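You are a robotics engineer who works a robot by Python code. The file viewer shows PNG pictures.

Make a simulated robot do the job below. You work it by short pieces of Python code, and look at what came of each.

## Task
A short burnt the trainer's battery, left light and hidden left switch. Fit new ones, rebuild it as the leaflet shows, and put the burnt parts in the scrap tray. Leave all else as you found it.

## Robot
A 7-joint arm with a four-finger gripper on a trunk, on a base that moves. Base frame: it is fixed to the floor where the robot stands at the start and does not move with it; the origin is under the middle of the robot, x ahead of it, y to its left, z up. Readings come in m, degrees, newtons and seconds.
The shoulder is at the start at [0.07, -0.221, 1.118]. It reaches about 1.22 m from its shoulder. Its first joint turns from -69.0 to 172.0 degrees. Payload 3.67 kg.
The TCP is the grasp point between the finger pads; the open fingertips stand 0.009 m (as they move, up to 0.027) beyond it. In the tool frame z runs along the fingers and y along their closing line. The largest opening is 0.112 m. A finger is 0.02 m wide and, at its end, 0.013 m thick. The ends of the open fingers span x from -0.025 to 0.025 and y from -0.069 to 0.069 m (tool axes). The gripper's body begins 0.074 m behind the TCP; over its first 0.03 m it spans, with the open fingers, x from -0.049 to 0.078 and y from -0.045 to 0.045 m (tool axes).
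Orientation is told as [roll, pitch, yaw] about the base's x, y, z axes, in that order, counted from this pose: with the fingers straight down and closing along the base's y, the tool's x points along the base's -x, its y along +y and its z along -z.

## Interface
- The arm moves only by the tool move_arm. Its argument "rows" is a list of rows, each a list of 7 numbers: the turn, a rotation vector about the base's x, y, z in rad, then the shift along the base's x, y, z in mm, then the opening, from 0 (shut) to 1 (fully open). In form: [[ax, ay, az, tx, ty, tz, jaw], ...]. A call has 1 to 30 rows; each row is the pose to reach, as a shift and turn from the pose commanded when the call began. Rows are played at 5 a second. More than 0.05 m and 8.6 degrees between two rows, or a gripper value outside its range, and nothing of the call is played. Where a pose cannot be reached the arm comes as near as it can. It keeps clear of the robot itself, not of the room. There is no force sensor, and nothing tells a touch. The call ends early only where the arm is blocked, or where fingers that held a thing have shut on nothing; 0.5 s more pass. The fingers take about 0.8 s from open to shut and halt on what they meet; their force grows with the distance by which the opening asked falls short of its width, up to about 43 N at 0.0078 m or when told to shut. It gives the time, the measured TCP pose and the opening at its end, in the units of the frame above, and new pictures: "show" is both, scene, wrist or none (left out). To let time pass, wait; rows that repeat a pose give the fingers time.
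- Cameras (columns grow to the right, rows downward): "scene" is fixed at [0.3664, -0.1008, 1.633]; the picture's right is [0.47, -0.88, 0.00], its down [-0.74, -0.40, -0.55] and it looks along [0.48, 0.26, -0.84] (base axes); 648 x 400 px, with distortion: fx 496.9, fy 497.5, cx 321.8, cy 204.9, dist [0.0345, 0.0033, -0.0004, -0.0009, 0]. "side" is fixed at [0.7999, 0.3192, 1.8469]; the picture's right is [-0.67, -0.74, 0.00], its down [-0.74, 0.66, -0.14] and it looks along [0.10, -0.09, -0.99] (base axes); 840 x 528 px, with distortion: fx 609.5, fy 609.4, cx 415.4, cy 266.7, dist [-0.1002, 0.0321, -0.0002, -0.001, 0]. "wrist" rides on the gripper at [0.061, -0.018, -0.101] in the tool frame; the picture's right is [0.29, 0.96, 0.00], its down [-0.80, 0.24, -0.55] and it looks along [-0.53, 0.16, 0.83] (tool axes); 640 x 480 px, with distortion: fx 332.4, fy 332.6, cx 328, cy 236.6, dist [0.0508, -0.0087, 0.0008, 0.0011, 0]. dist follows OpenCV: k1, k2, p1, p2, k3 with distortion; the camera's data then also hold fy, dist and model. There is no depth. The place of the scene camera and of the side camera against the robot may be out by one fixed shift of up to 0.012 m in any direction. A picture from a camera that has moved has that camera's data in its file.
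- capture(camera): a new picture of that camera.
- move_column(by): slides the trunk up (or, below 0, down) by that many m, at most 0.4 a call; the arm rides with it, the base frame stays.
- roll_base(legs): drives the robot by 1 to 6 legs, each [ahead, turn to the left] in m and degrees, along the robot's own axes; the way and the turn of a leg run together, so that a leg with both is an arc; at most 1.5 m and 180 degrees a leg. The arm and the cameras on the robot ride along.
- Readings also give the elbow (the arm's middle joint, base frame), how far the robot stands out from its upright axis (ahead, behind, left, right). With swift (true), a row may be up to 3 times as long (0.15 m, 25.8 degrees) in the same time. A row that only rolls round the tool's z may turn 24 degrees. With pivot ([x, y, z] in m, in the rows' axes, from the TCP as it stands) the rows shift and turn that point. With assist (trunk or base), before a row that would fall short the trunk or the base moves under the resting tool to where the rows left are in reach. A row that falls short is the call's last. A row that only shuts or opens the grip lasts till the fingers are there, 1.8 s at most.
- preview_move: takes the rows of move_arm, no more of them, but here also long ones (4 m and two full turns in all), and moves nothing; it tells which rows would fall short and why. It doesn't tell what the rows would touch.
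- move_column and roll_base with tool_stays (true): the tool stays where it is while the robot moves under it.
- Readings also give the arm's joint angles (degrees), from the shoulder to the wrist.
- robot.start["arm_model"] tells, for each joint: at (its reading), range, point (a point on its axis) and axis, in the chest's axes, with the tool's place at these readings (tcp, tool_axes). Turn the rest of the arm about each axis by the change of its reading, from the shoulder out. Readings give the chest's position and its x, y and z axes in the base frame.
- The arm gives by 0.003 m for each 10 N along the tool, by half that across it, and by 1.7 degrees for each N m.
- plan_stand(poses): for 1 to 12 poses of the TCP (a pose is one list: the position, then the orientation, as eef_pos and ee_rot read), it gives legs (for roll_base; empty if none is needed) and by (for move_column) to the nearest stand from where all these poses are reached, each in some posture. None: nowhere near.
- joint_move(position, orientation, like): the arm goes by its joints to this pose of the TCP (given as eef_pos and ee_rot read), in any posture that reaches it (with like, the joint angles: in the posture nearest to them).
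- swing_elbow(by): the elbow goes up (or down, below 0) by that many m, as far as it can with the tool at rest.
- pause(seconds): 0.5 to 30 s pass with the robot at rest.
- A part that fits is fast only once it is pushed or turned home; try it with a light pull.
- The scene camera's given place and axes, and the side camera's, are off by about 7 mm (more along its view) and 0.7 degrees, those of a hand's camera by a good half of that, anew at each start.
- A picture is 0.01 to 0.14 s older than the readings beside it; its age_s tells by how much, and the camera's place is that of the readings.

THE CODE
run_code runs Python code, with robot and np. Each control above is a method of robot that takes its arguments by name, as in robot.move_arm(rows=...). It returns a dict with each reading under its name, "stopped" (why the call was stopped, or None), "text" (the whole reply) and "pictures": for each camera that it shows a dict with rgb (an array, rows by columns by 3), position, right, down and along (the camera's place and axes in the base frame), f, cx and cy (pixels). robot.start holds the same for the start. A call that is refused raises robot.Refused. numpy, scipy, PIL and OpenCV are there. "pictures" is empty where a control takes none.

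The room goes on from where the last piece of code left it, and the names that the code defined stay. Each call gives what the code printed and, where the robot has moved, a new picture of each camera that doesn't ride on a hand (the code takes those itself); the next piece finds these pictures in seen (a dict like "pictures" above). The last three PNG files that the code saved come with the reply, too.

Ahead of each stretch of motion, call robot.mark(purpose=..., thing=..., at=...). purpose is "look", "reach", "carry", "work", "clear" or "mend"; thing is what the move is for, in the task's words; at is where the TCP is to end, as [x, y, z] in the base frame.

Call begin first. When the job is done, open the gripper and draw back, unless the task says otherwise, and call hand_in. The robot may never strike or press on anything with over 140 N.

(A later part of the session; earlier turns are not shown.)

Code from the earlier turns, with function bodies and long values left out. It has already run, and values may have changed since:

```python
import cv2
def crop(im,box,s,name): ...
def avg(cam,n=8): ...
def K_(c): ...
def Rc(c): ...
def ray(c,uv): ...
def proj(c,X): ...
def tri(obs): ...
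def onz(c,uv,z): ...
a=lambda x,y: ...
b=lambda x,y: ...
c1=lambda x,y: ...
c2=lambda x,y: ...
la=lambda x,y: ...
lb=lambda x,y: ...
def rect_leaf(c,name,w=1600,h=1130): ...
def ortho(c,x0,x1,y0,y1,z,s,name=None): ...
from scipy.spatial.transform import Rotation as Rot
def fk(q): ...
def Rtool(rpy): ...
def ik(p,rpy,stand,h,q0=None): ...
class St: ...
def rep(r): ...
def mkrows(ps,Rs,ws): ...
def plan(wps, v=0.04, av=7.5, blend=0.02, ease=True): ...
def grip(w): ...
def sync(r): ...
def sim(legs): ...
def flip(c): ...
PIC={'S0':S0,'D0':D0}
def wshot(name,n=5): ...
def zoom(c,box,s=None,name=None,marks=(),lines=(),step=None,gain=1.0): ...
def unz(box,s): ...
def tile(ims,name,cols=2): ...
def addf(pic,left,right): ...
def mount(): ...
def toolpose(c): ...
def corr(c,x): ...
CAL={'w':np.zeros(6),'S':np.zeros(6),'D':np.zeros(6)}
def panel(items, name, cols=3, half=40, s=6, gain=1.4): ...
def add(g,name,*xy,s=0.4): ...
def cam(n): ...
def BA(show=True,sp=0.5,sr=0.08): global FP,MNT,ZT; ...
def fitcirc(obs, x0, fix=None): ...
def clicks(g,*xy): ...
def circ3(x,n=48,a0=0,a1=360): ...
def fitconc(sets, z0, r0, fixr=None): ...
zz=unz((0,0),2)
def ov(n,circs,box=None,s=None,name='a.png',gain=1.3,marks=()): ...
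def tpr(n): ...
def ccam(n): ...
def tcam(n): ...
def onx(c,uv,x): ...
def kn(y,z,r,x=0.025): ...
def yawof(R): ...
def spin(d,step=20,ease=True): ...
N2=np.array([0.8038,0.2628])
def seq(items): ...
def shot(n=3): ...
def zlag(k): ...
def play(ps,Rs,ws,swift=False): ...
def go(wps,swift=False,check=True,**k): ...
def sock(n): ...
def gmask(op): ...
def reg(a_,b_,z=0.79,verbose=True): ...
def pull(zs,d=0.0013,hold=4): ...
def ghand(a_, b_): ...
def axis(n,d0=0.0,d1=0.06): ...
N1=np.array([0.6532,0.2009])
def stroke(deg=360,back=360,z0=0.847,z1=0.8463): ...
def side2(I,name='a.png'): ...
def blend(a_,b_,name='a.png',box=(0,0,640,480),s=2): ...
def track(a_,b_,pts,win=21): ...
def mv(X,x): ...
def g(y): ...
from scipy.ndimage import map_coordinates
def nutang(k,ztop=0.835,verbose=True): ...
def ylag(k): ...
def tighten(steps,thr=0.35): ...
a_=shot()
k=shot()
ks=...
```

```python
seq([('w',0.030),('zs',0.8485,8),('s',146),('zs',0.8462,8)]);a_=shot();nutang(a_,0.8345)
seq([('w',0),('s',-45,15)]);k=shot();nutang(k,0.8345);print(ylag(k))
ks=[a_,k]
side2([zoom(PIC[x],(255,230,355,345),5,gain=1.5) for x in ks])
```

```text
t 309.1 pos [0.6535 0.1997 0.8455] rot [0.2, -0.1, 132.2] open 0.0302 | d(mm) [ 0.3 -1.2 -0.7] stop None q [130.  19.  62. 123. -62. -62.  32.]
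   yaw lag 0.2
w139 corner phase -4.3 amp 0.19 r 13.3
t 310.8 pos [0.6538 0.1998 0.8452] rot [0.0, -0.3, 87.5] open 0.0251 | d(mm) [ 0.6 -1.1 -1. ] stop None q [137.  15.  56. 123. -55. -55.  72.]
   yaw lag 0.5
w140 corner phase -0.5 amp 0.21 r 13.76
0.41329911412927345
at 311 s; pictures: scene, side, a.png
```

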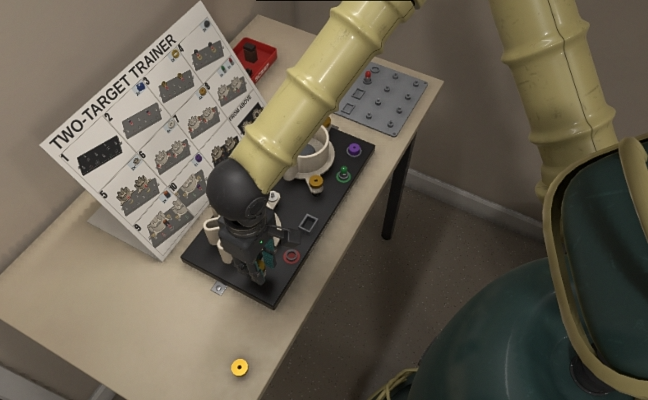

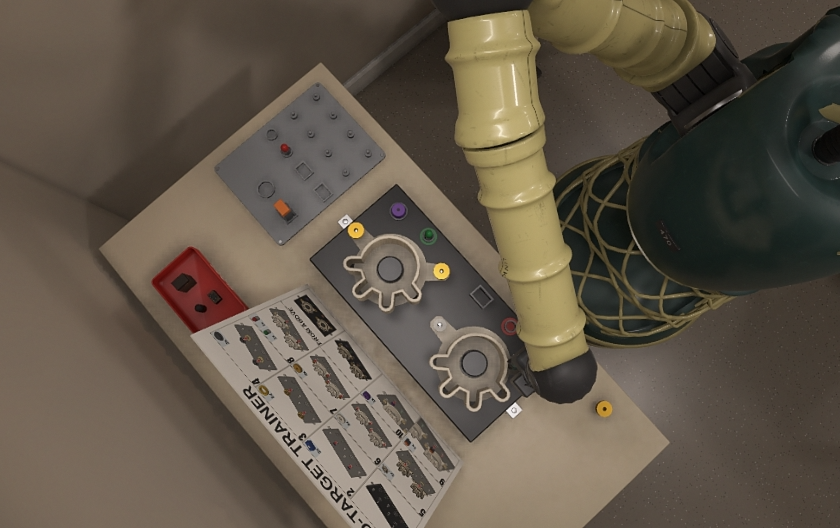

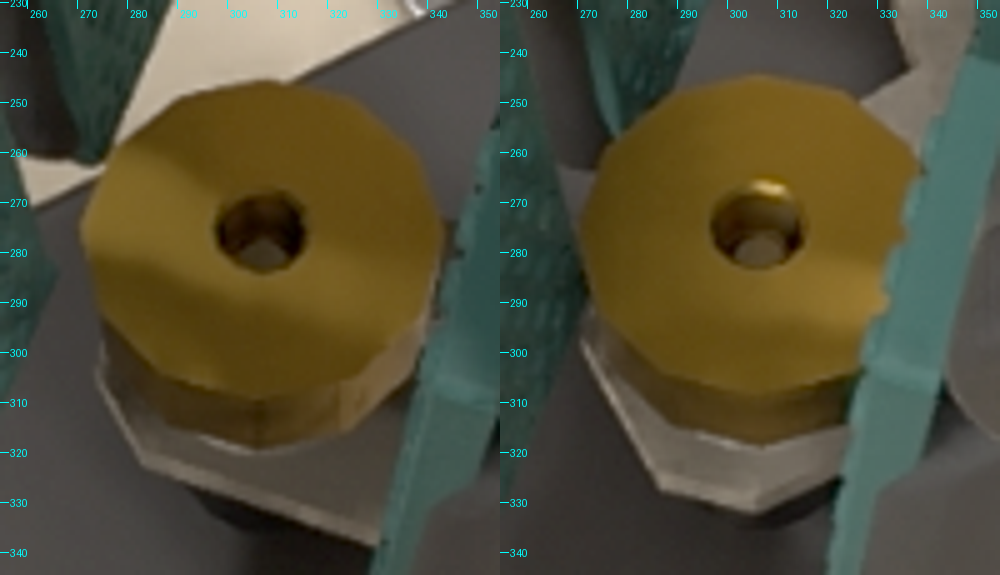

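```python
seq([('s',-12,6)]);k=shot();nutang(k,0.8345);print(ylag(k))
ks+=[k]
side2([zoom(PIC[x],(255,230,355,345),5,gain=1.5) for x in ks[-2:]])
```

```text
t 311.7 pos [0.6537 0.1998 0.8452] rot [-0.1, -0.3, 76.0] open 0.0254 | d(mm) [ 0.5 -1.1 -1. ] stop None q [139.  14.  54. 123. -54. -53.  82.]
   yaw lag 1.0
w141 corner phase 0.1 amp 0.18 r 13.77
0.997978810509693
at 312 s; pictures: scene, side, a.png
```

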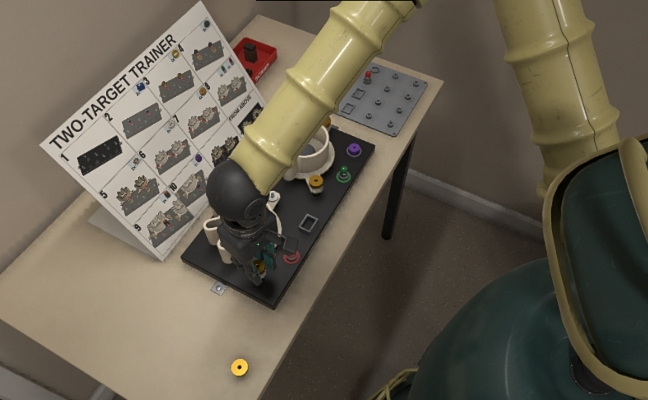

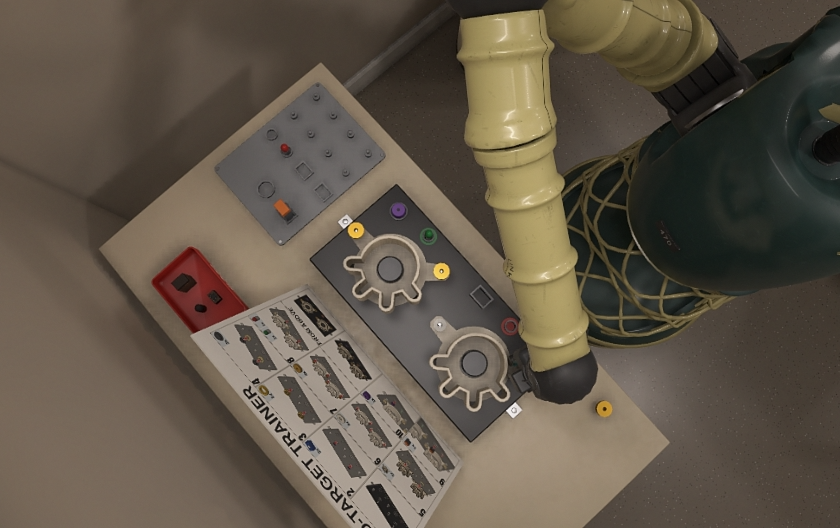

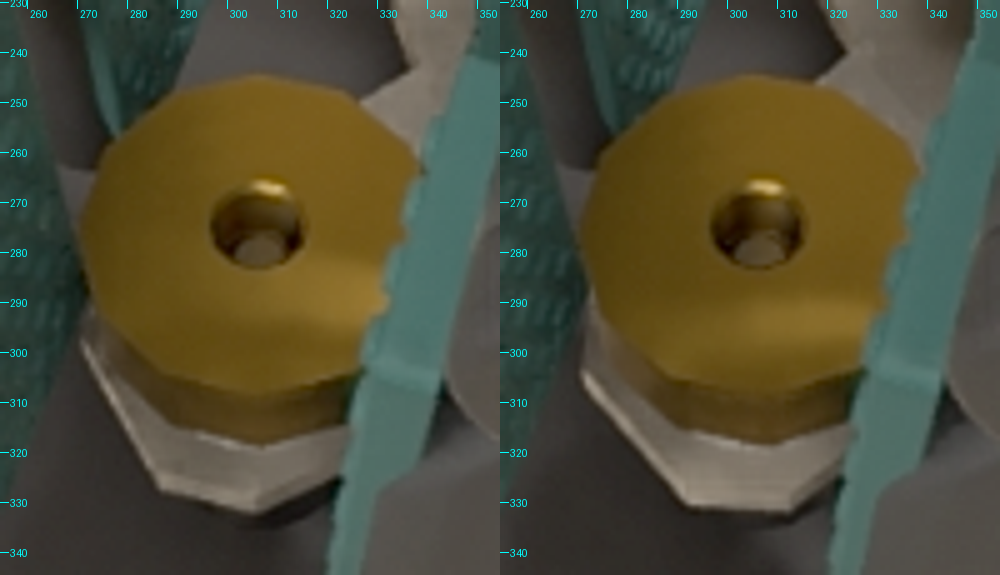

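```python
seq([('s',-7,6)]);k=shot();nutang(k,0.8345);print(ylag(k))
ks+=[k]
side2([zoom(PIC[x],(255,230,355,345),5,gain=1.5) for x in ks[-2:]])
```

```text
t 312.4 pos [0.6537 0.1999 0.8451] rot [-0.1, 0.0, 69.2] open 0.0254 | d(mm) [ 0.5 -1.  -1.1] stop None q [140.  13.  53. 123. -52. -52.  88.]
   yaw lag 1.2
w142 corner phase 1.0 amp 0.23 r 13.72
0.8829684757564991
at 313 s; pictures: scene, side, a.png
```

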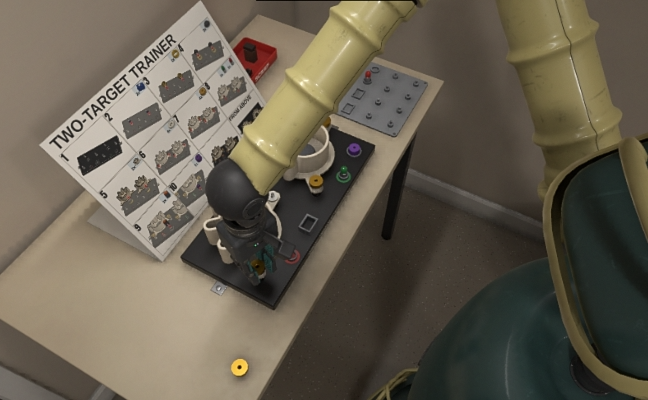

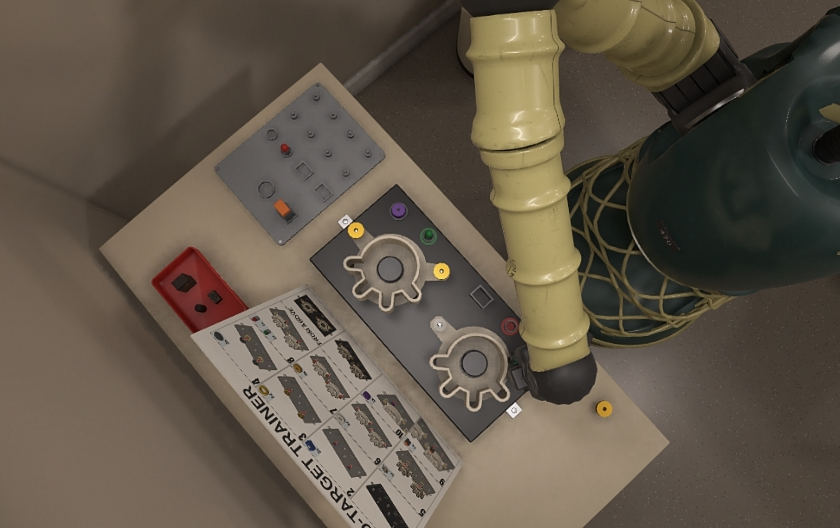

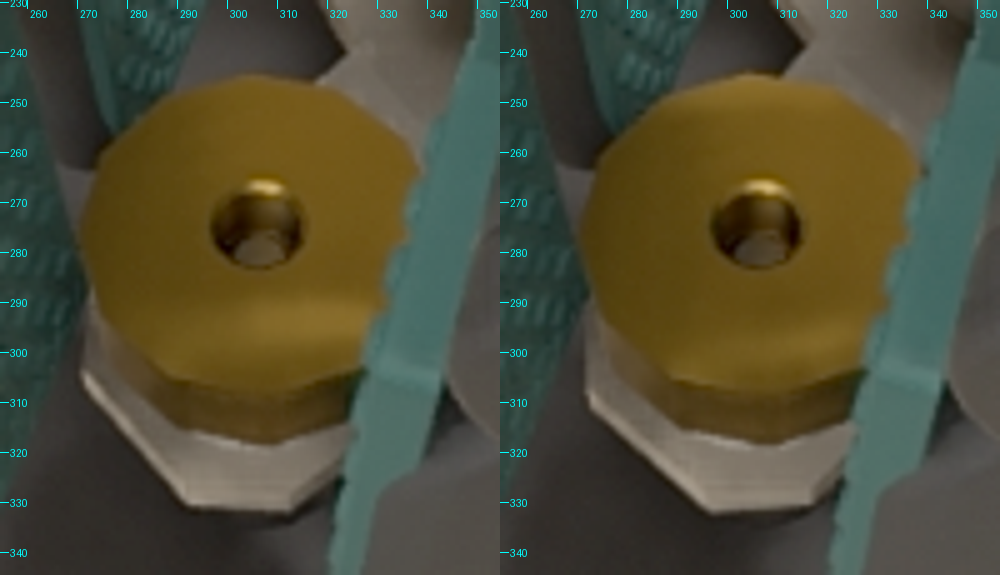

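```python
def icam(n,x=np.zeros(6)):
    c=PIC[n];T,R=c['cmd'][0],c['cmd'][1];R=Rot.from_rotvec(np.radians(x[3:])).as_matrix()@R
    d=dict(c);d['position']=T+x[:3]/1000+R@MNT[0];d['right'],d['down'],d['along']=(R@MNT[1]).T
    return corr(d,CAL['w'])
def ortho(n,box=(0.56,0.10,0.86,0.36),z=0.787,res=0.0004,x=np.zeros(6)):
    xs=np.arange(box[0],box[2],res);ys=np.arange(box[3],box[1],-res);X,Y=np.meshgrid(xs,ys)
    c=icam(n,x);P=np.c_[X.ravel(),Y.ravel(),np.full(X.size,z)];uv=proj(c,P).astype(np.float32)
    uv[(P-c['position'])@np.array(c['along'])<0.55*np.linalg.norm(P-c['position'],axis=1)]=-10
    return cv2.remap(PIC[n]['rgb'],uv[:,0].reshape(X.shape),uv[:,1].reshape(X.shape),cv2.INTER_CUBIC)
zz(PIC['w142']) if False else None
zoom(PIC['w140'],(0,0,640,480),2,'a.png',gain=1.3);zoom(PIC['w142'],(0,0,640,480),2,'b.png',gain=1.3)
side2([zoom(PIC[x],(288,256,324,292),12,gain=1.8) for x in ('w44','w138','w140','w142')],'c.png')
```

```text
at 313 s; pictures: a.png, b.png, c.png
```

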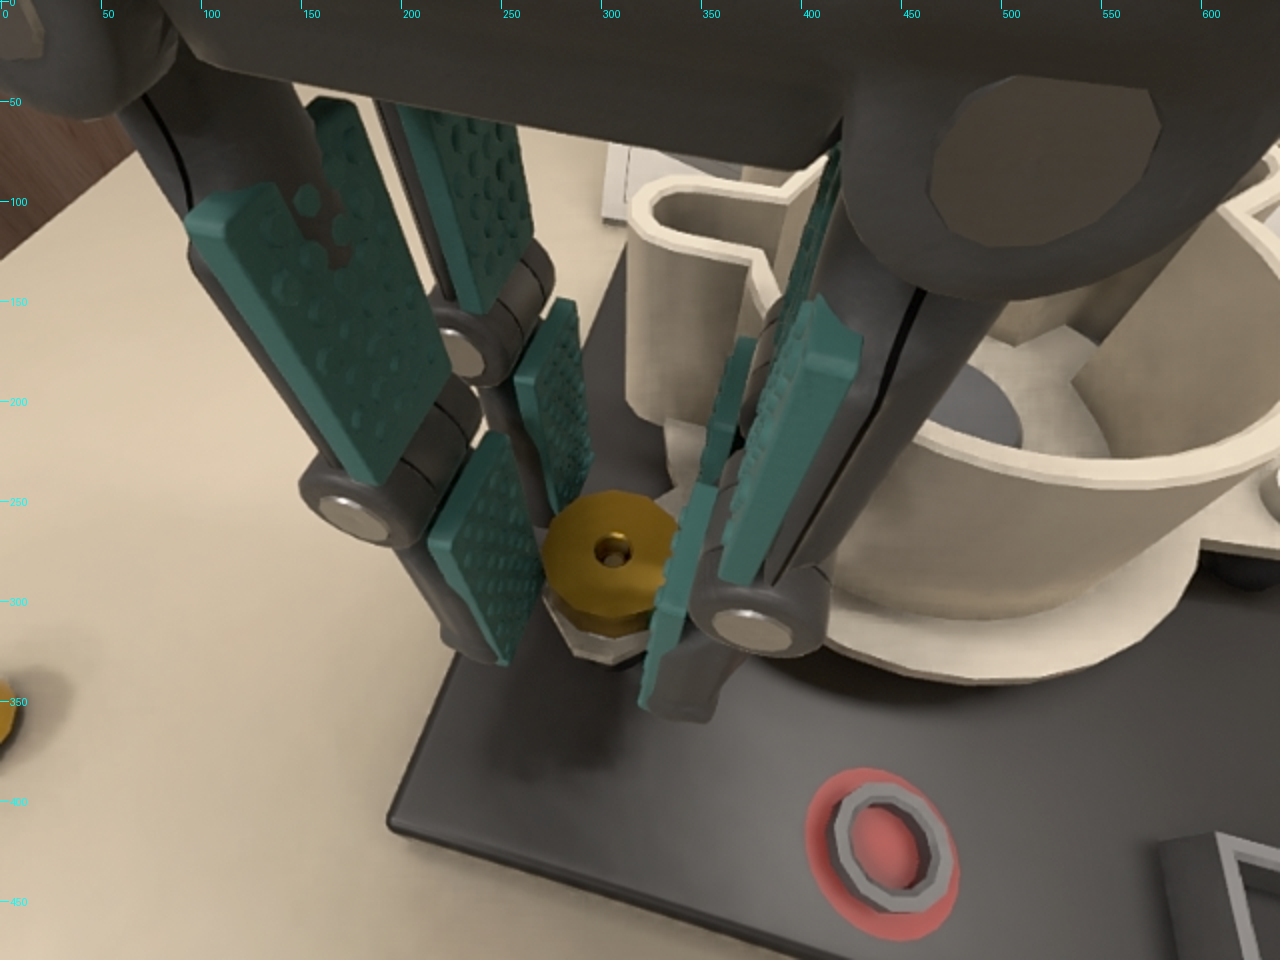

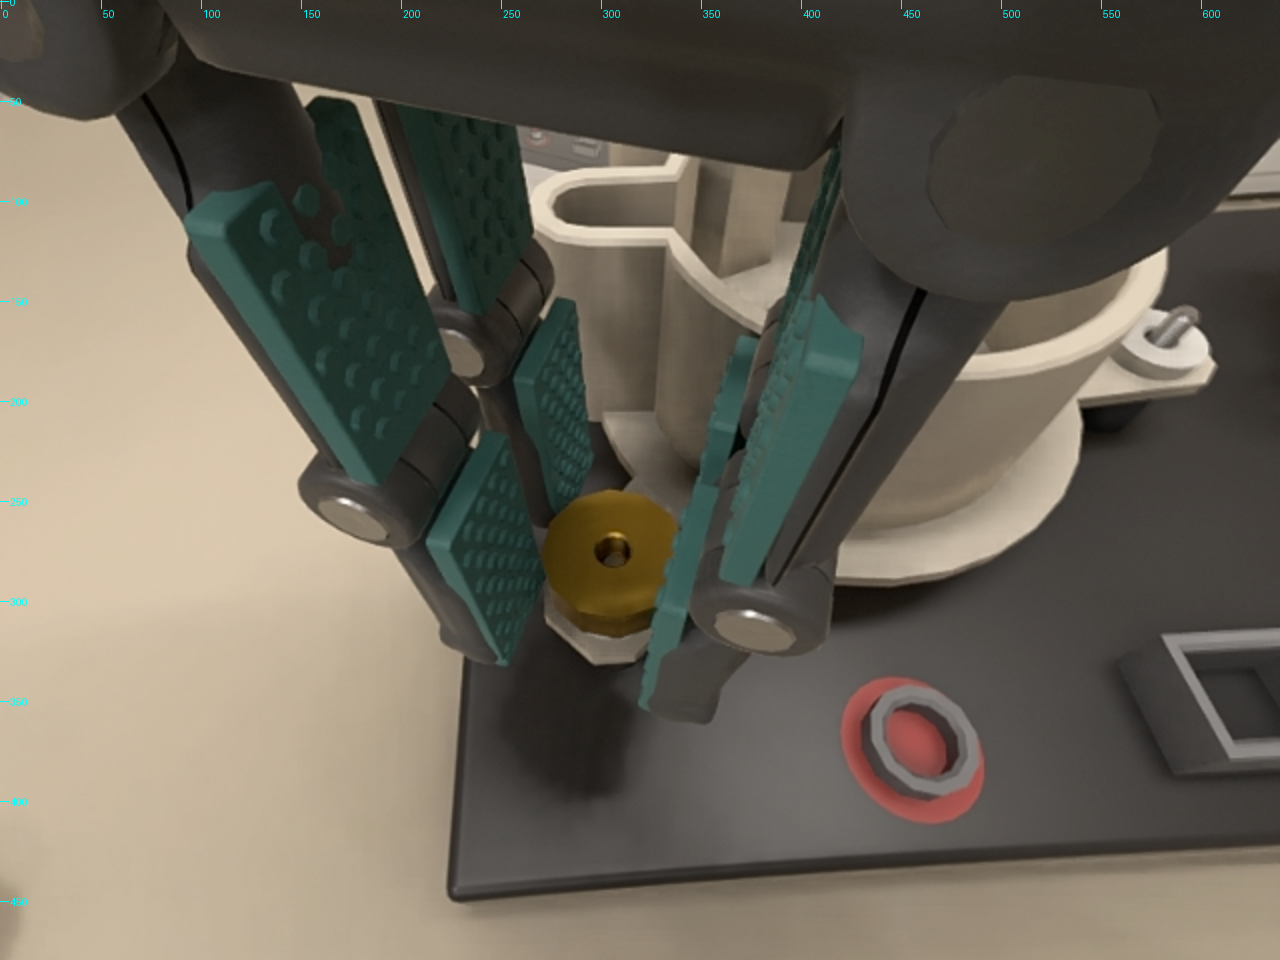

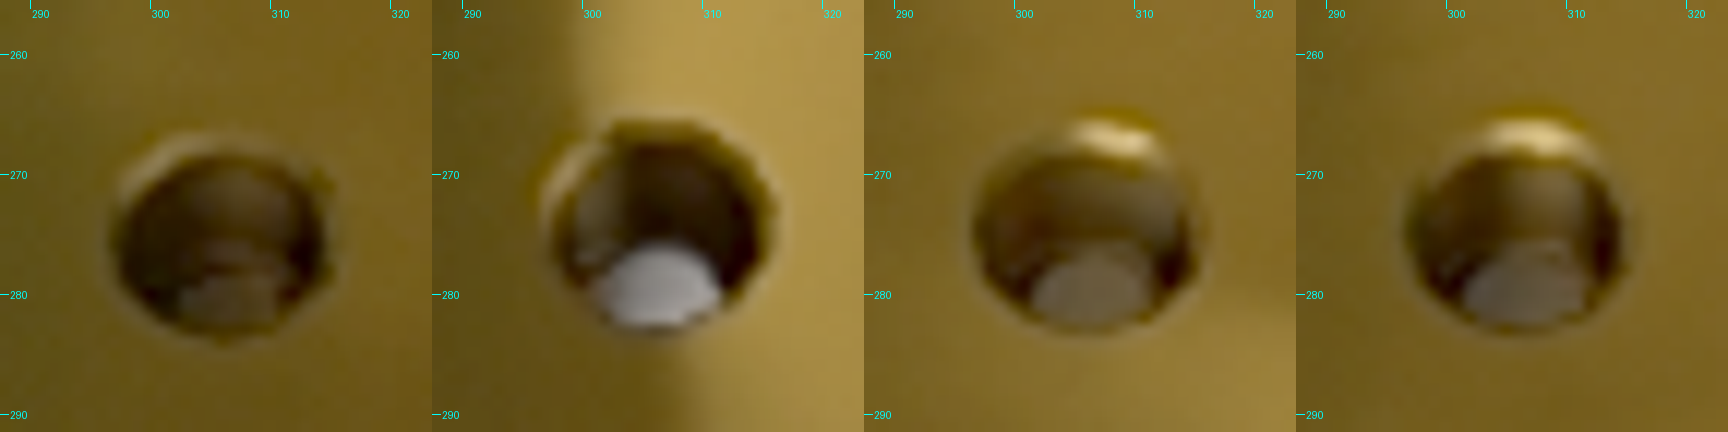

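```python
def edgeang(n,axis,rng,c0,z=0.777,half=0.012):
    c=icam(n);g=PIC[n]['rgb'].astype(float).mean(2);pts=[]
    for s_ in np.arange(*rng,0.002):
        tt=np.arange(c0-half,c0+half,0.0001)
        P=np.c_[np.full(len(tt),s_),tt,np.full(len(tt),z)] if axis=='x' else np.c_[tt,np.full(len(tt),s_),np.full(len(tt),z)]
        uv=proj(c,P)
        ok=(uv[:,1]<478)&(uv[:,0]<638)&(uv[:,0]>1)
        if ok.sum()<60: continue
        v=map_coordinates(g,[uv[ok,1],uv[ok,0]],order=3);d=-np.gradient(v);i=d.argmax()
        if i<10 or i>len(d)-11 or d[i]<6: continue
        w=np.clip(d[i-8:i+9],0,None);pts.append((s_,(tt[ok][i-8:i+9]*w).sum()/w.sum()))
    pts=np.array(pts);p=np.polyfit(pts[:,0],pts[:,1],1);r=pts[:,1]-np.polyval(p,pts[:,0])
    return round(np.degrees(p[0])*(-1 if axis=='x' else 1),2),len(pts),round(r.std()*1000,3)
for n in ('w136','w137','w140','w141','w142'):
    try: print(n,edgeang(n,'x',(0.63,0.80),0.148))
    except Exception as e: print(n,e)
```

```text
w136 (np.float64(-0.05), 34, np.float64(0.03))
w137 (np.float64(0.04), 86, np.float64(0.033))
w140 (np.float64(0.67), 36, np.float64(0.039))
w141 (np.float64(1.44), 81, np.float64(0.025))
w142 (np.float64(1.05), 83, np.float64(0.029))
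at 313 s; pictures: none, as the robot has not moved
```

```python
k0=k
seq([('z',0.8482),('z',0.8482)]);k=shot();print(zlag(k),edgeang(k,'x',(0.63,0.80),0.148));reg(k0,k);nutang(k,0.8345)
if zlag(k)>0.0012:
    robot.mark(purpose='clear',thing='outer nut',at=[*N1,0.875])
    grip(0.030);k2=shot();print(zlag(k2),edgeang(k2,'x',(0.63,0.80),0.148));nutang(k2,0.834)
    side2([zoom(PIC[x],(255,230,355,345),5,gain=1.5) for x in (k,k2)])
```

```text
t 313.2 pos [0.6537 0.1999 0.8451] rot [-0.2, -0.1, 68.4] open 0.0254 | d(mm) [ 0.5 -1.  -3.1] stop None q [140.  13.  53. 123. -52. -52.  88.]
   yaw lag 0.4
0.0026593550916497177 (np.float64(0.68), 84, np.float64(0.027))
w142 -> w143 moved mm [-0.12 -0.01  0.2 ] deg [-0.05 -0.03 -0.37] cmd [0. 0. 2.] n 64 med 0.11
w143 corner phase 0.0 amp 0.09 r 14.49
t 314.2 pos [0.6523 0.1998 0.8481] rot [-0.1, -0.1, 67.7] open 0.0295 | d(mm) [-0.9 -1.1 -0.1] stop None q [140.  13.  53. 123. -51. -52.  89.]
0.0003644738849480911 (np.float64(0.14), 84, np.float64(0.025))
w144 corner phase -0.8 amp 0.13 r 14.02
at 315 s; pictures: scene, side, a.png
```

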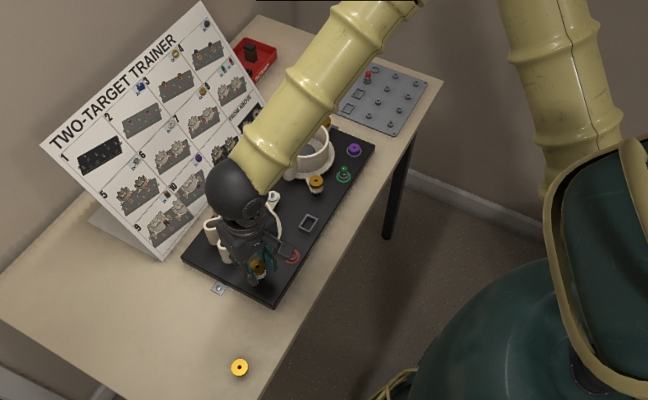

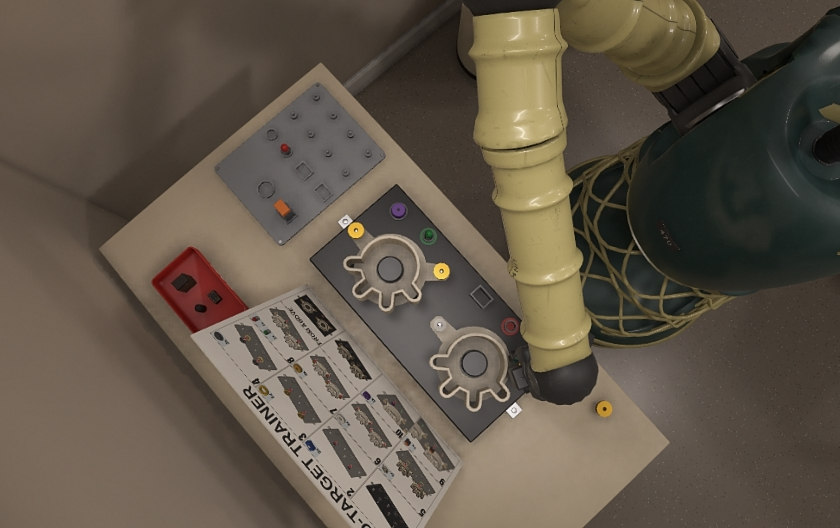

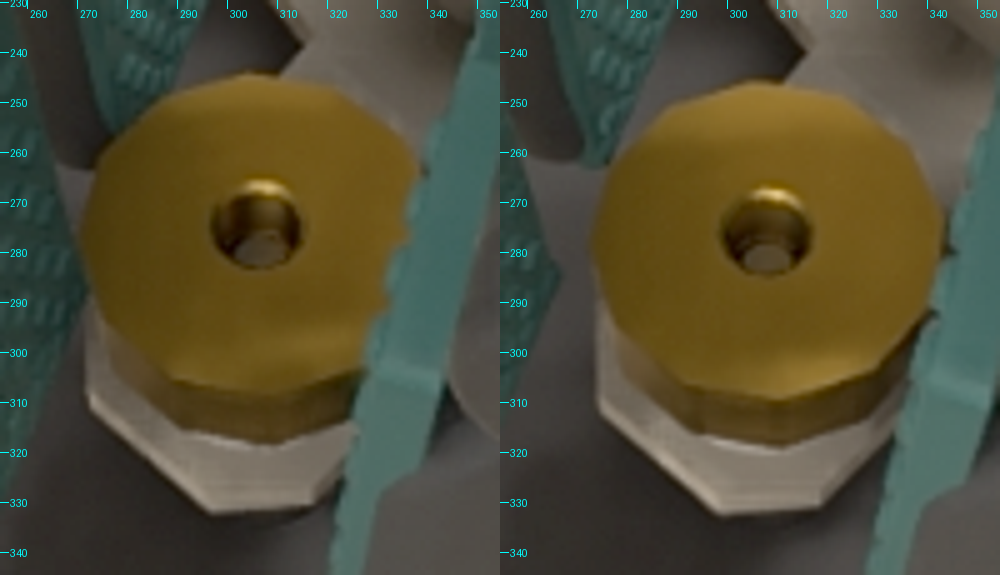

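```python
robot.mark(purpose='reach',thing='inner nut',at=[0.50,0.145,0.7935])
go([((0.652,0.200,0.872),None,None,0.015),((0.625,0.185,0.885),(0,0,85),0.036,0.03),((0.515,0.148,0.85),(0,0,172),0.036),((0.50,0.145,0.812),(0,0,180),0.036,0.018)],av=14,swift=True)
k=shot(); tpr(k);nutang(k,0.781)
zoom(PIC[k],(230,215,390,365),6,'a.png',gain=1.2,lines=[proj(ccam(k),circ3((0.5,0.145,0.781,0.0135)))],marks=[proj(ccam(k),(0.5,0.145,0.781))])
```

```text
t 317.9 pos [0.4986 0.1447 0.8122] rot [0.3, 0.1, 180.0] open 0.0356 | d(mm) [-1.4 -0.3  0.2] stop None q [121.   4.  74. 120. -67. -65.   4.]
w145 camtool [0.5007 0.1463 0.8123] read [0.4986 0.1447 0.8122] cmd [0.5   0.145 0.812] [  0.3   -0.02 179.98]
w145 corner phase -6.5 amp 0.18 r 13.92
at 318 s; pictures: scene, side, a.png
```

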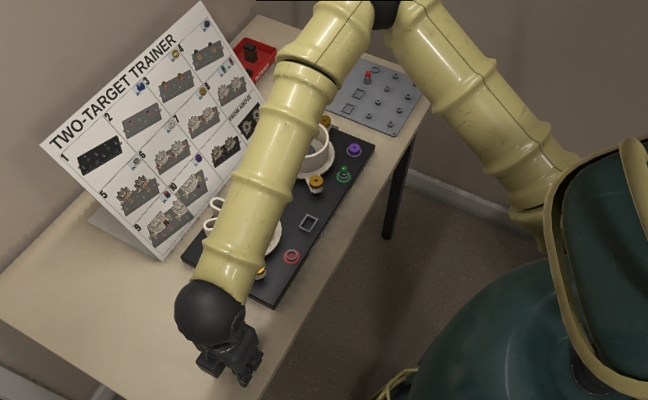

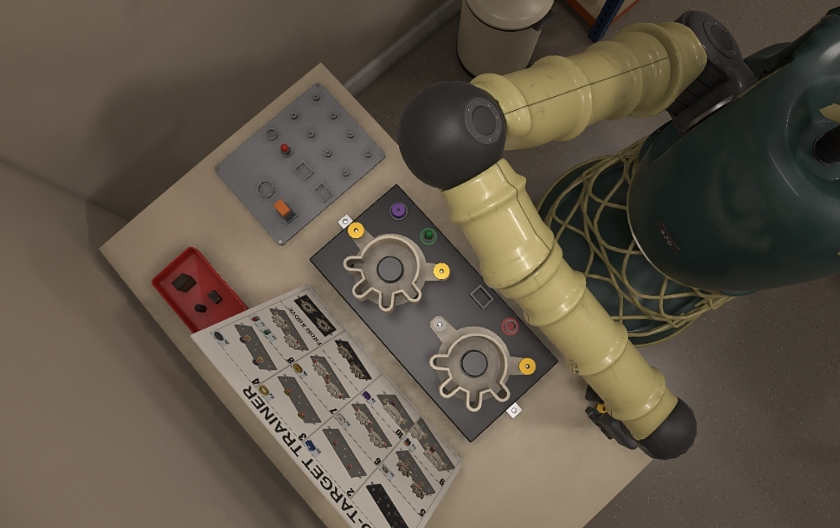

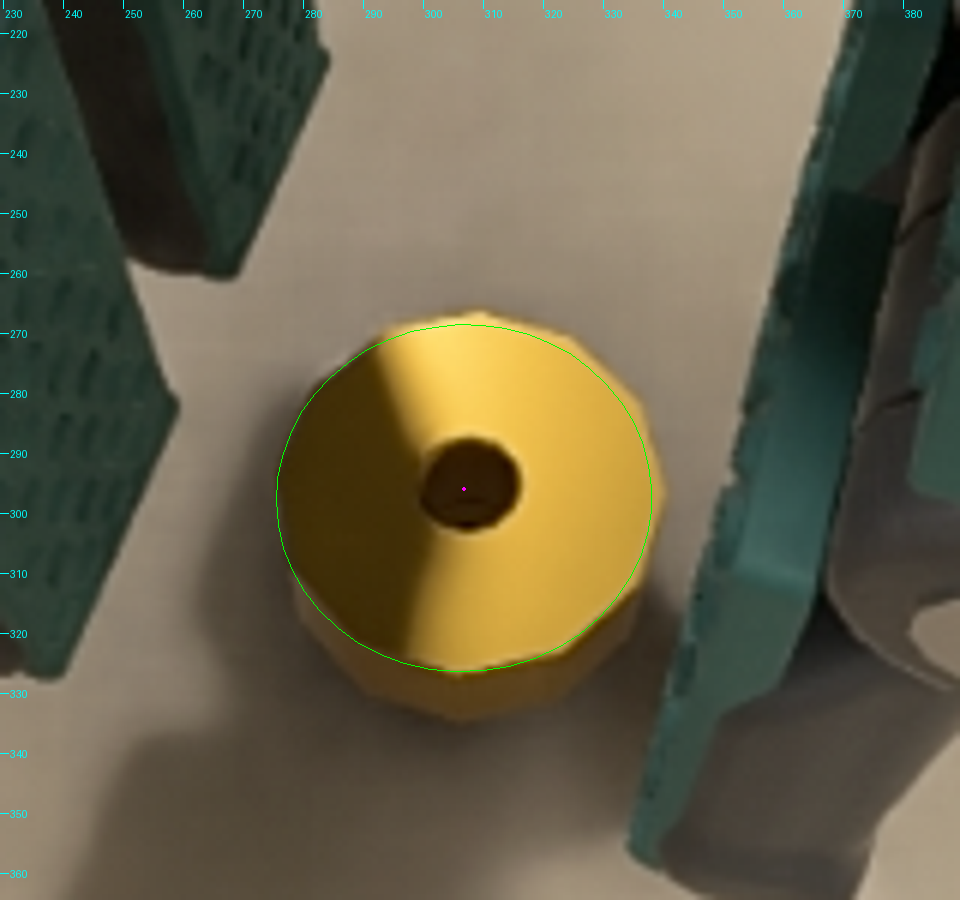

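```python
go([((0.4998,0.1453,0.793),None,None,0.008)])
r=grip(0);assert 0.024<r['pictures'].get('x',0.025)
k=shot();A_=zoom(PIC[k],(255,230,355,345),5,gain=1.3);assert 0.024<PIC[k]['op']<0.0265
N2=np.array([0.8039,0.2626])
robot.mark(purpose='carry',thing='inner nut',at=[*N2,0.848])
go([((0.503,0.146,0.815),(0,0,183),None,0.02),((0.58,0.17,0.895),(0,0,220),None),((0.64,0.195,0.912),(0,0,245),None),((0.78,0.253,0.912),(0,0,305),None),((*N2,0.895),(0,0,318),None,0.025),((*N2,0.859),(0,0,318),None,0.013)],av=14,swift=True)
k=shot(); tpr(k)
side2([A_,zoom(PIC[k],(240,215,380,365),5,None,gain=1.3,marks=[proj(ccam(k),(*N2,0.8285))],lines=[proj(ccam(k),circ3((*N2,0.8195,0.011)))])])
```

```text
t 318.8 pos [0.4983 0.1459 0.7933] rot [0.3, 0.1, 179.9] open 0.0356 | d(mm) [-1.5  0.6  0.3] stop None q [120.   3.  73. 120. -69. -63.   4.]
t 319.4 pos [0.4985 0.1459 0.7931] rot [0.3, 0.0, 179.9] open 0.0253 | d(mm) [-1.3  0.6  0.1] stop None q [120.   3.  73. 120. -69. -63.   4.]
t 322.9 pos [0.8039 0.2626 0.8587] rot [0.1, 0.1, -42.1] open 0.0253 | d(mm) [ 0.   0.  -0.3] stop None q [ 104.   40.   88.  119.  -78.  -90. -162.]
w147 camtool [0.8029 0.2616 0.8585] read [0.8039 0.2626 0.8587] cmd [0.8039 0.2626 0.859 ] [ -0.04   0.12 -42.13]
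at 323 s; pictures: scene, side, a.png
```

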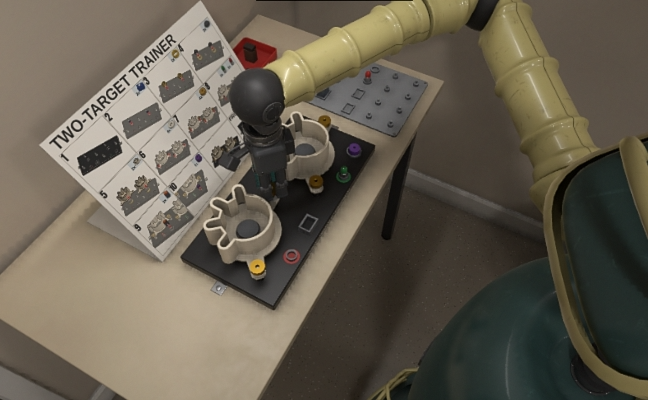

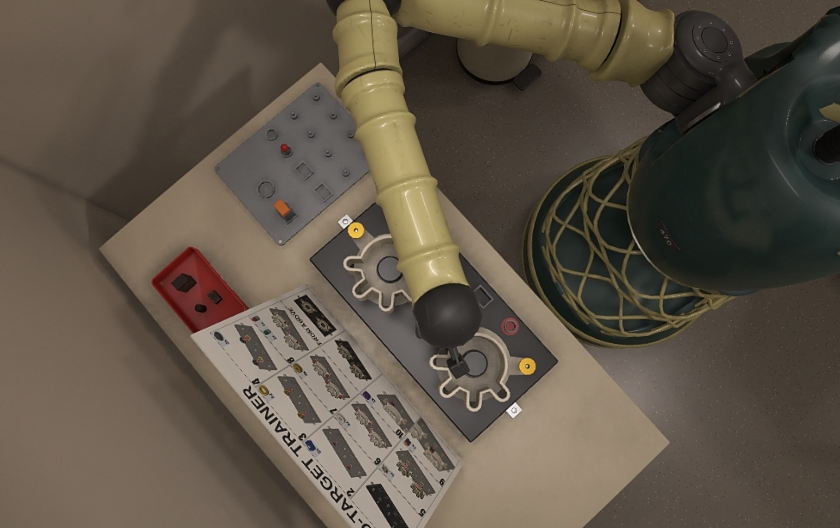

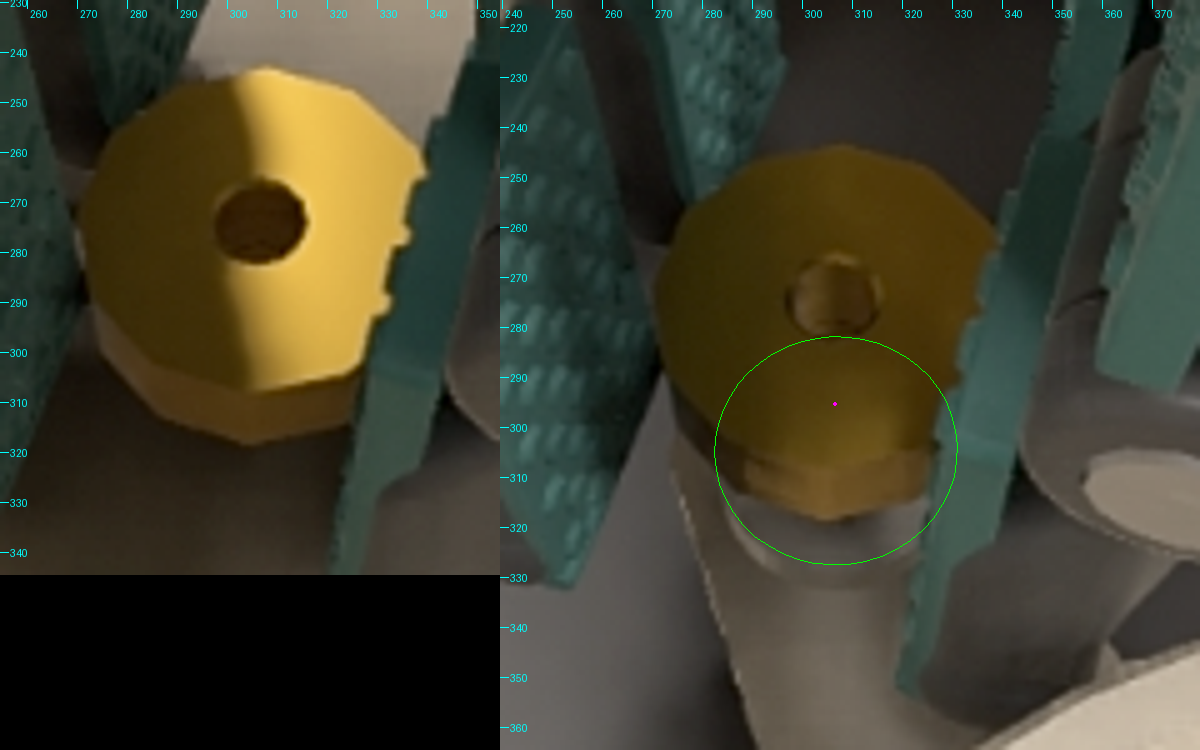

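```python
go([((*N2,0.8472),None,None,0.003)])
k0=shot(); tpr(k0); L=zlag(k0);print(L);nutang(k0,0.837)
assert -0.0035<L<0
robot.mark(purpose='work',thing='inner nut',at=[*N2,0.846])
seq([('s',-358)])
k=shot(); tpr(k); print(zlag(k)); reg(k0,k);nutang(k,0.836)
side2([zoom(PIC[x],(255,230,355,345),6,gain=1.5) for x in (k0,k)])
```

```text
t 324.2 pos [0.8031 0.2617 0.8495] rot [0.1, 0.1, -42.1] open 0.0253 | d(mm) [-0.8 -0.9  2.3] stop None q [ 104.   40.   87.  119.  -78.  -90. -162.]
w148 camtool [0.8027 0.2635 0.8487] read [0.8031 0.2617 0.8495] cmd [0.8039 0.2626 0.8472] [ -0.05   0.05 -42.04]
-0.0018894907765905078
w148 corner phase -3.4 amp 0.22 r 13.28
t 328.9 pos [0.8035 0.2613 0.848 ] rot [-0.1, -0.2, -40.4] open 0.0253 | d(mm) [-0.4 -1.3  0.8] stop None q [146.  17.  34. 119. -43. -49. 172.]
   yaw lag -0.4
w149 camtool [0.8033 0.2636 0.8488] read [0.8035 0.2613 0.848 ] cmd [0.8039 0.2626 0.8472] [ -0.26  -0.13 -40.4 ]
-0.0011992756087106926
w148 -> w149 moved mm [-0.18 -0.3  -1.25] deg [-0.03  0.16  1.87] cmd [0. 0. 0.] n 210 med 1.21
w149 corner phase -3.4 amp 0.18 r 14.1
at 329 s; pictures: scene, side, a.png
```

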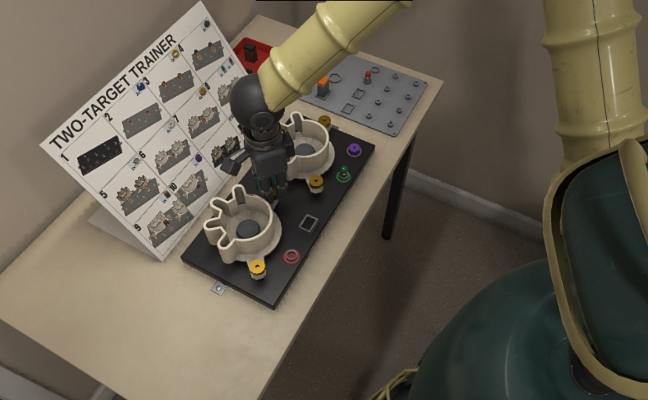

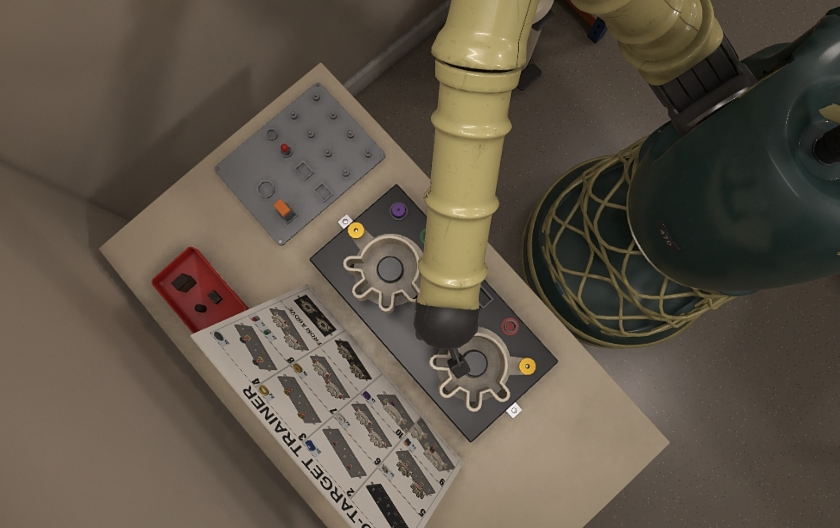

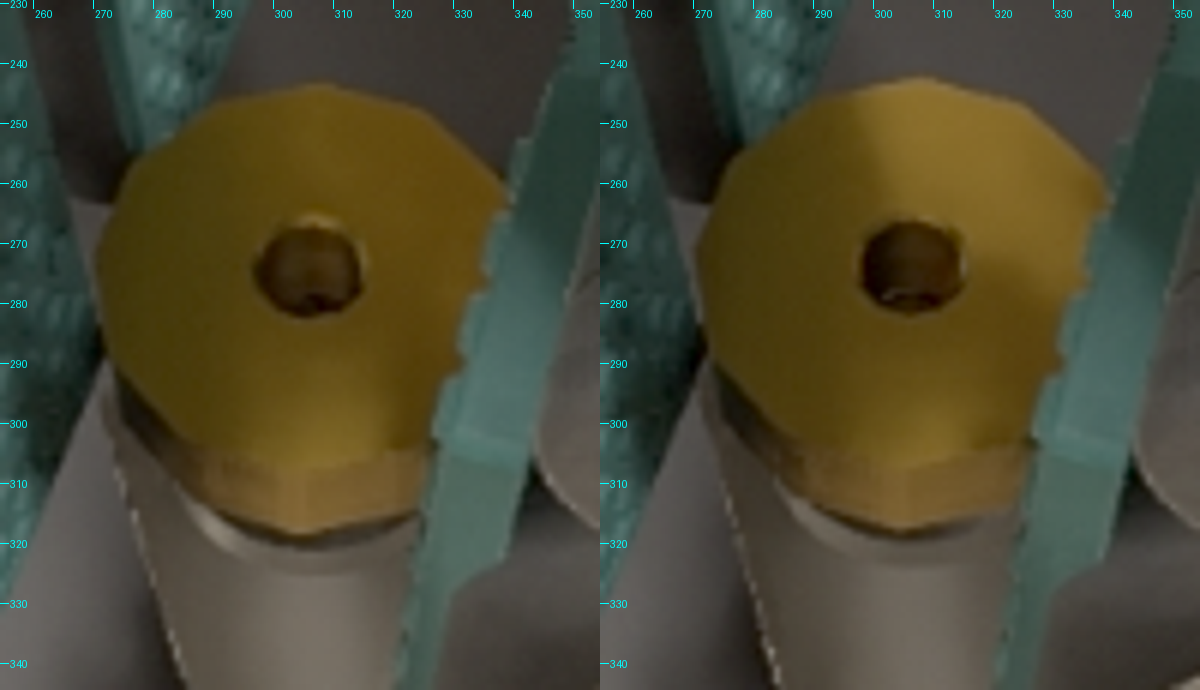

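```python
ks=[]
for i,(back,deg,z0) in enumerate([(330,315,0.849),(330,330,0.8487),(330,330,0.8484)]):
    seq(([('z',0.849)] if i==0 else [])+[('w',0.030),('zs',z0,8),('s',back-8)])
    seq([('w',0),('zs',z0-0.0005,-8),('s',-(deg-8))])
    k=shot();ks.append(k);nutang(k,0.8355-0.0007*i);print('zlag',round(zlag(k)*1000,2),'lag',round(ylag(k),2))
    if ylag(k)>0.3: break
side2([zoom(PIC[x],(255,230,355,345),5,gain=1.5) for x in ks])
```

```text
t 333.0 pos [0.8032 0.2613 0.849 ] rot [-0.2, -0.1, -69.9] open 0.0301 | d(mm) [-0.7 -1.3  0. ] stop None q [ 115.   38.   74.  119.  -73.  -81. -136.]
   yaw lag 0.1
t 337.2 pos [0.8033 0.261  0.8474] rot [-0.2, -0.1, -25.3] open 0.0253 | d(mm) [-0.6 -1.6 -1.1] stop None q [148.  15.  32. 119. -41. -47. 155.]
   yaw lag -0.3
w150 corner phase -3.0 amp 0.11 r 14.57
zlag 0.87 lag -0.28
t 341.6 pos [0.8033 0.2622 0.8471] rot [0.0, -0.1, -54.9] open 0.0301 | d(mm) [-0.6 -0.4 -1.6] stop None q [ 113.   38.   75.  119.  -74.  -82. -151.]
   yaw lag 0.1
t 346.1 pos [0.8033 0.2627 0.8475] rot [-0.1, 0.1, -25.3] open 0.0251 | d(mm) [-0.6  0.1 -0.7] stop None q [147.  16.  33. 119. -42. -48. 156.]
   yaw lag -0.3
w151 corner phase -4.3 amp 0.1 r 14.56
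zlag 0.62 lag -0.3
t 350.2 pos [0.8037 0.2614 0.8486] rot [-0.1, -0.1, -55.0] open 0.0301 | d(mm) [-0.2 -1.2  0.2] stop None q [ 113.   38.   76.  119.  -74.  -82. -151.]
   yaw lag 0.0
t 354.4 pos [0.8039 0.2629 0.8488] rot [-0.1, 0.2, -25.3] open 0.0252 | d(mm) [0.  0.3 0.9] stop None q [146.  18.  34. 119. -44. -49. 158.]
   yaw lag -0.3
w152 corner phase -3.6 amp 0.17 r 13.92
zlag -1.15 lag -0.3
at 354 s; pictures: scene, side, a.png
```

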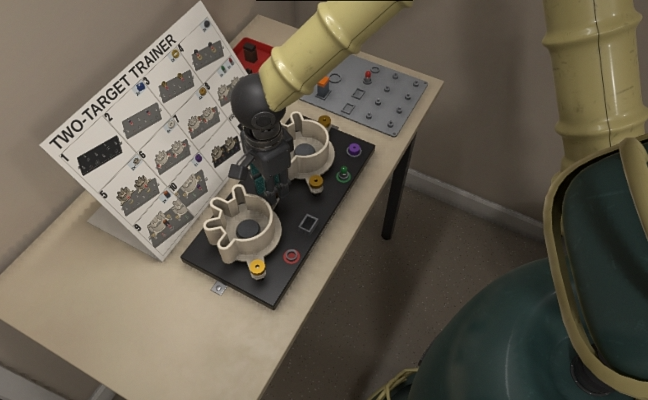

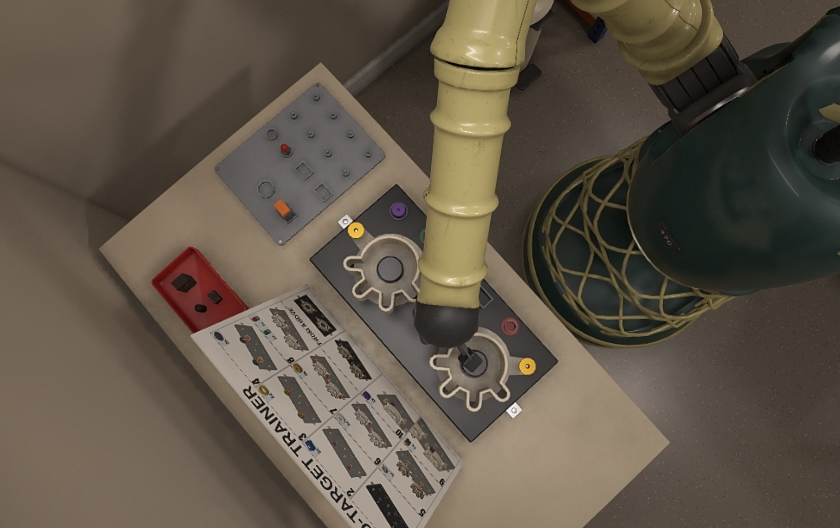

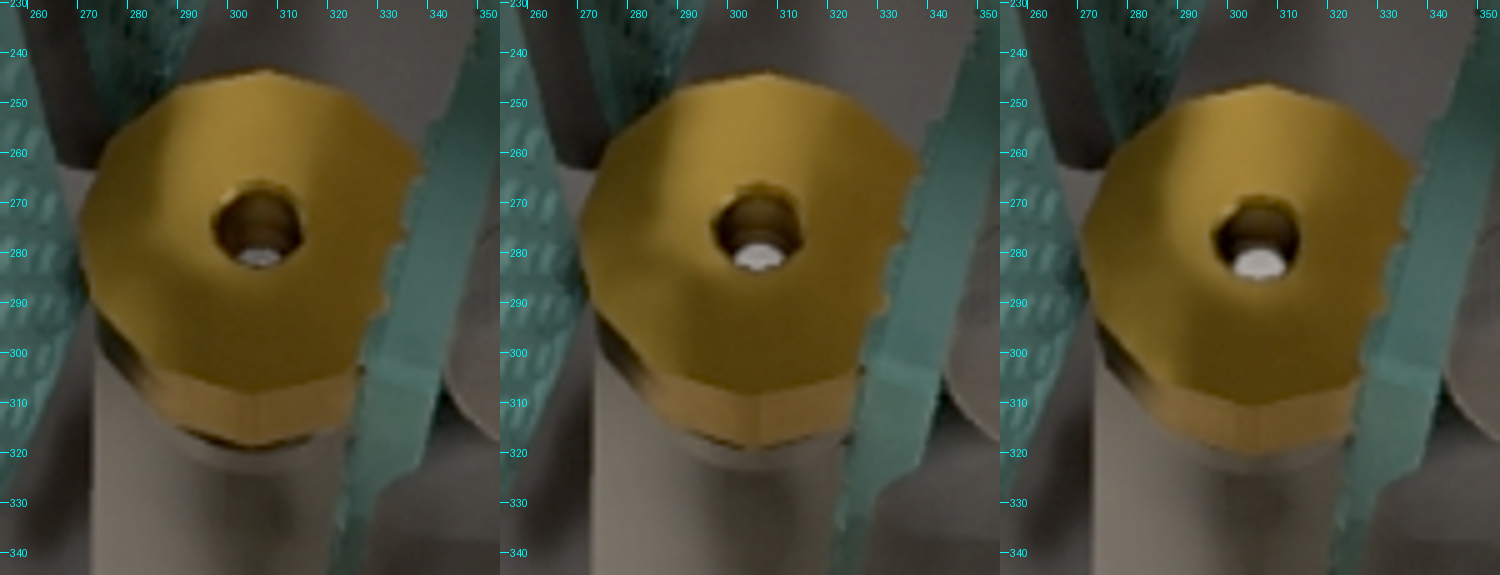

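```python
seq([('w',0.030),('zs',0.8485,8),('s',194),('zs',0.8462,8)])
seq([('w',0),('s',-138)]);k=shot();nutang(k,0.834);print('lag',ylag(k))
ks=[k]
if ylag(k)<0.8: ks+=tighten([20,20],thr=0.75)
side2([zoom(PIC[x],(255,230,355,345),5,gain=1.5) for x in ks])
```

```text
t 357.6 pos [0.8047 0.2627 0.8475] rot [0.0, 0.0, -175.1] open 0.0299 | d(mm) [0.8 0.1 1.3] stop None q [122.  36.  65. 119. -70. -74. -33.]
   yaw lag -0.1
t 360.1 pos [0.8045 0.2626 0.8471] rot [0.1, 0.1, 47.5] open 0.0254 | d(mm) [0.6 0.  0.9] stop None q [136.  28.  47. 119. -58. -60.  96.]
   yaw lag 0.5
w153 corner phase 0.5 amp 0.19 r 13.83
lag 0.5051726805509418
t 361.0 pos [0.8044 0.2625 0.8471] rot [0.1, 0.0, 28.7] open 0.0257 | d(mm) [ 0.5 -0.1  0.9] stop None q [139.  26.  44. 119. -56. -57. 113.]
   yaw lag 1.7
w154 corner phase 2.2 amp 0.2 r 13.45
  lag 1.65 zlag -0.27
at 361 s; pictures: scene, side, a.png
```

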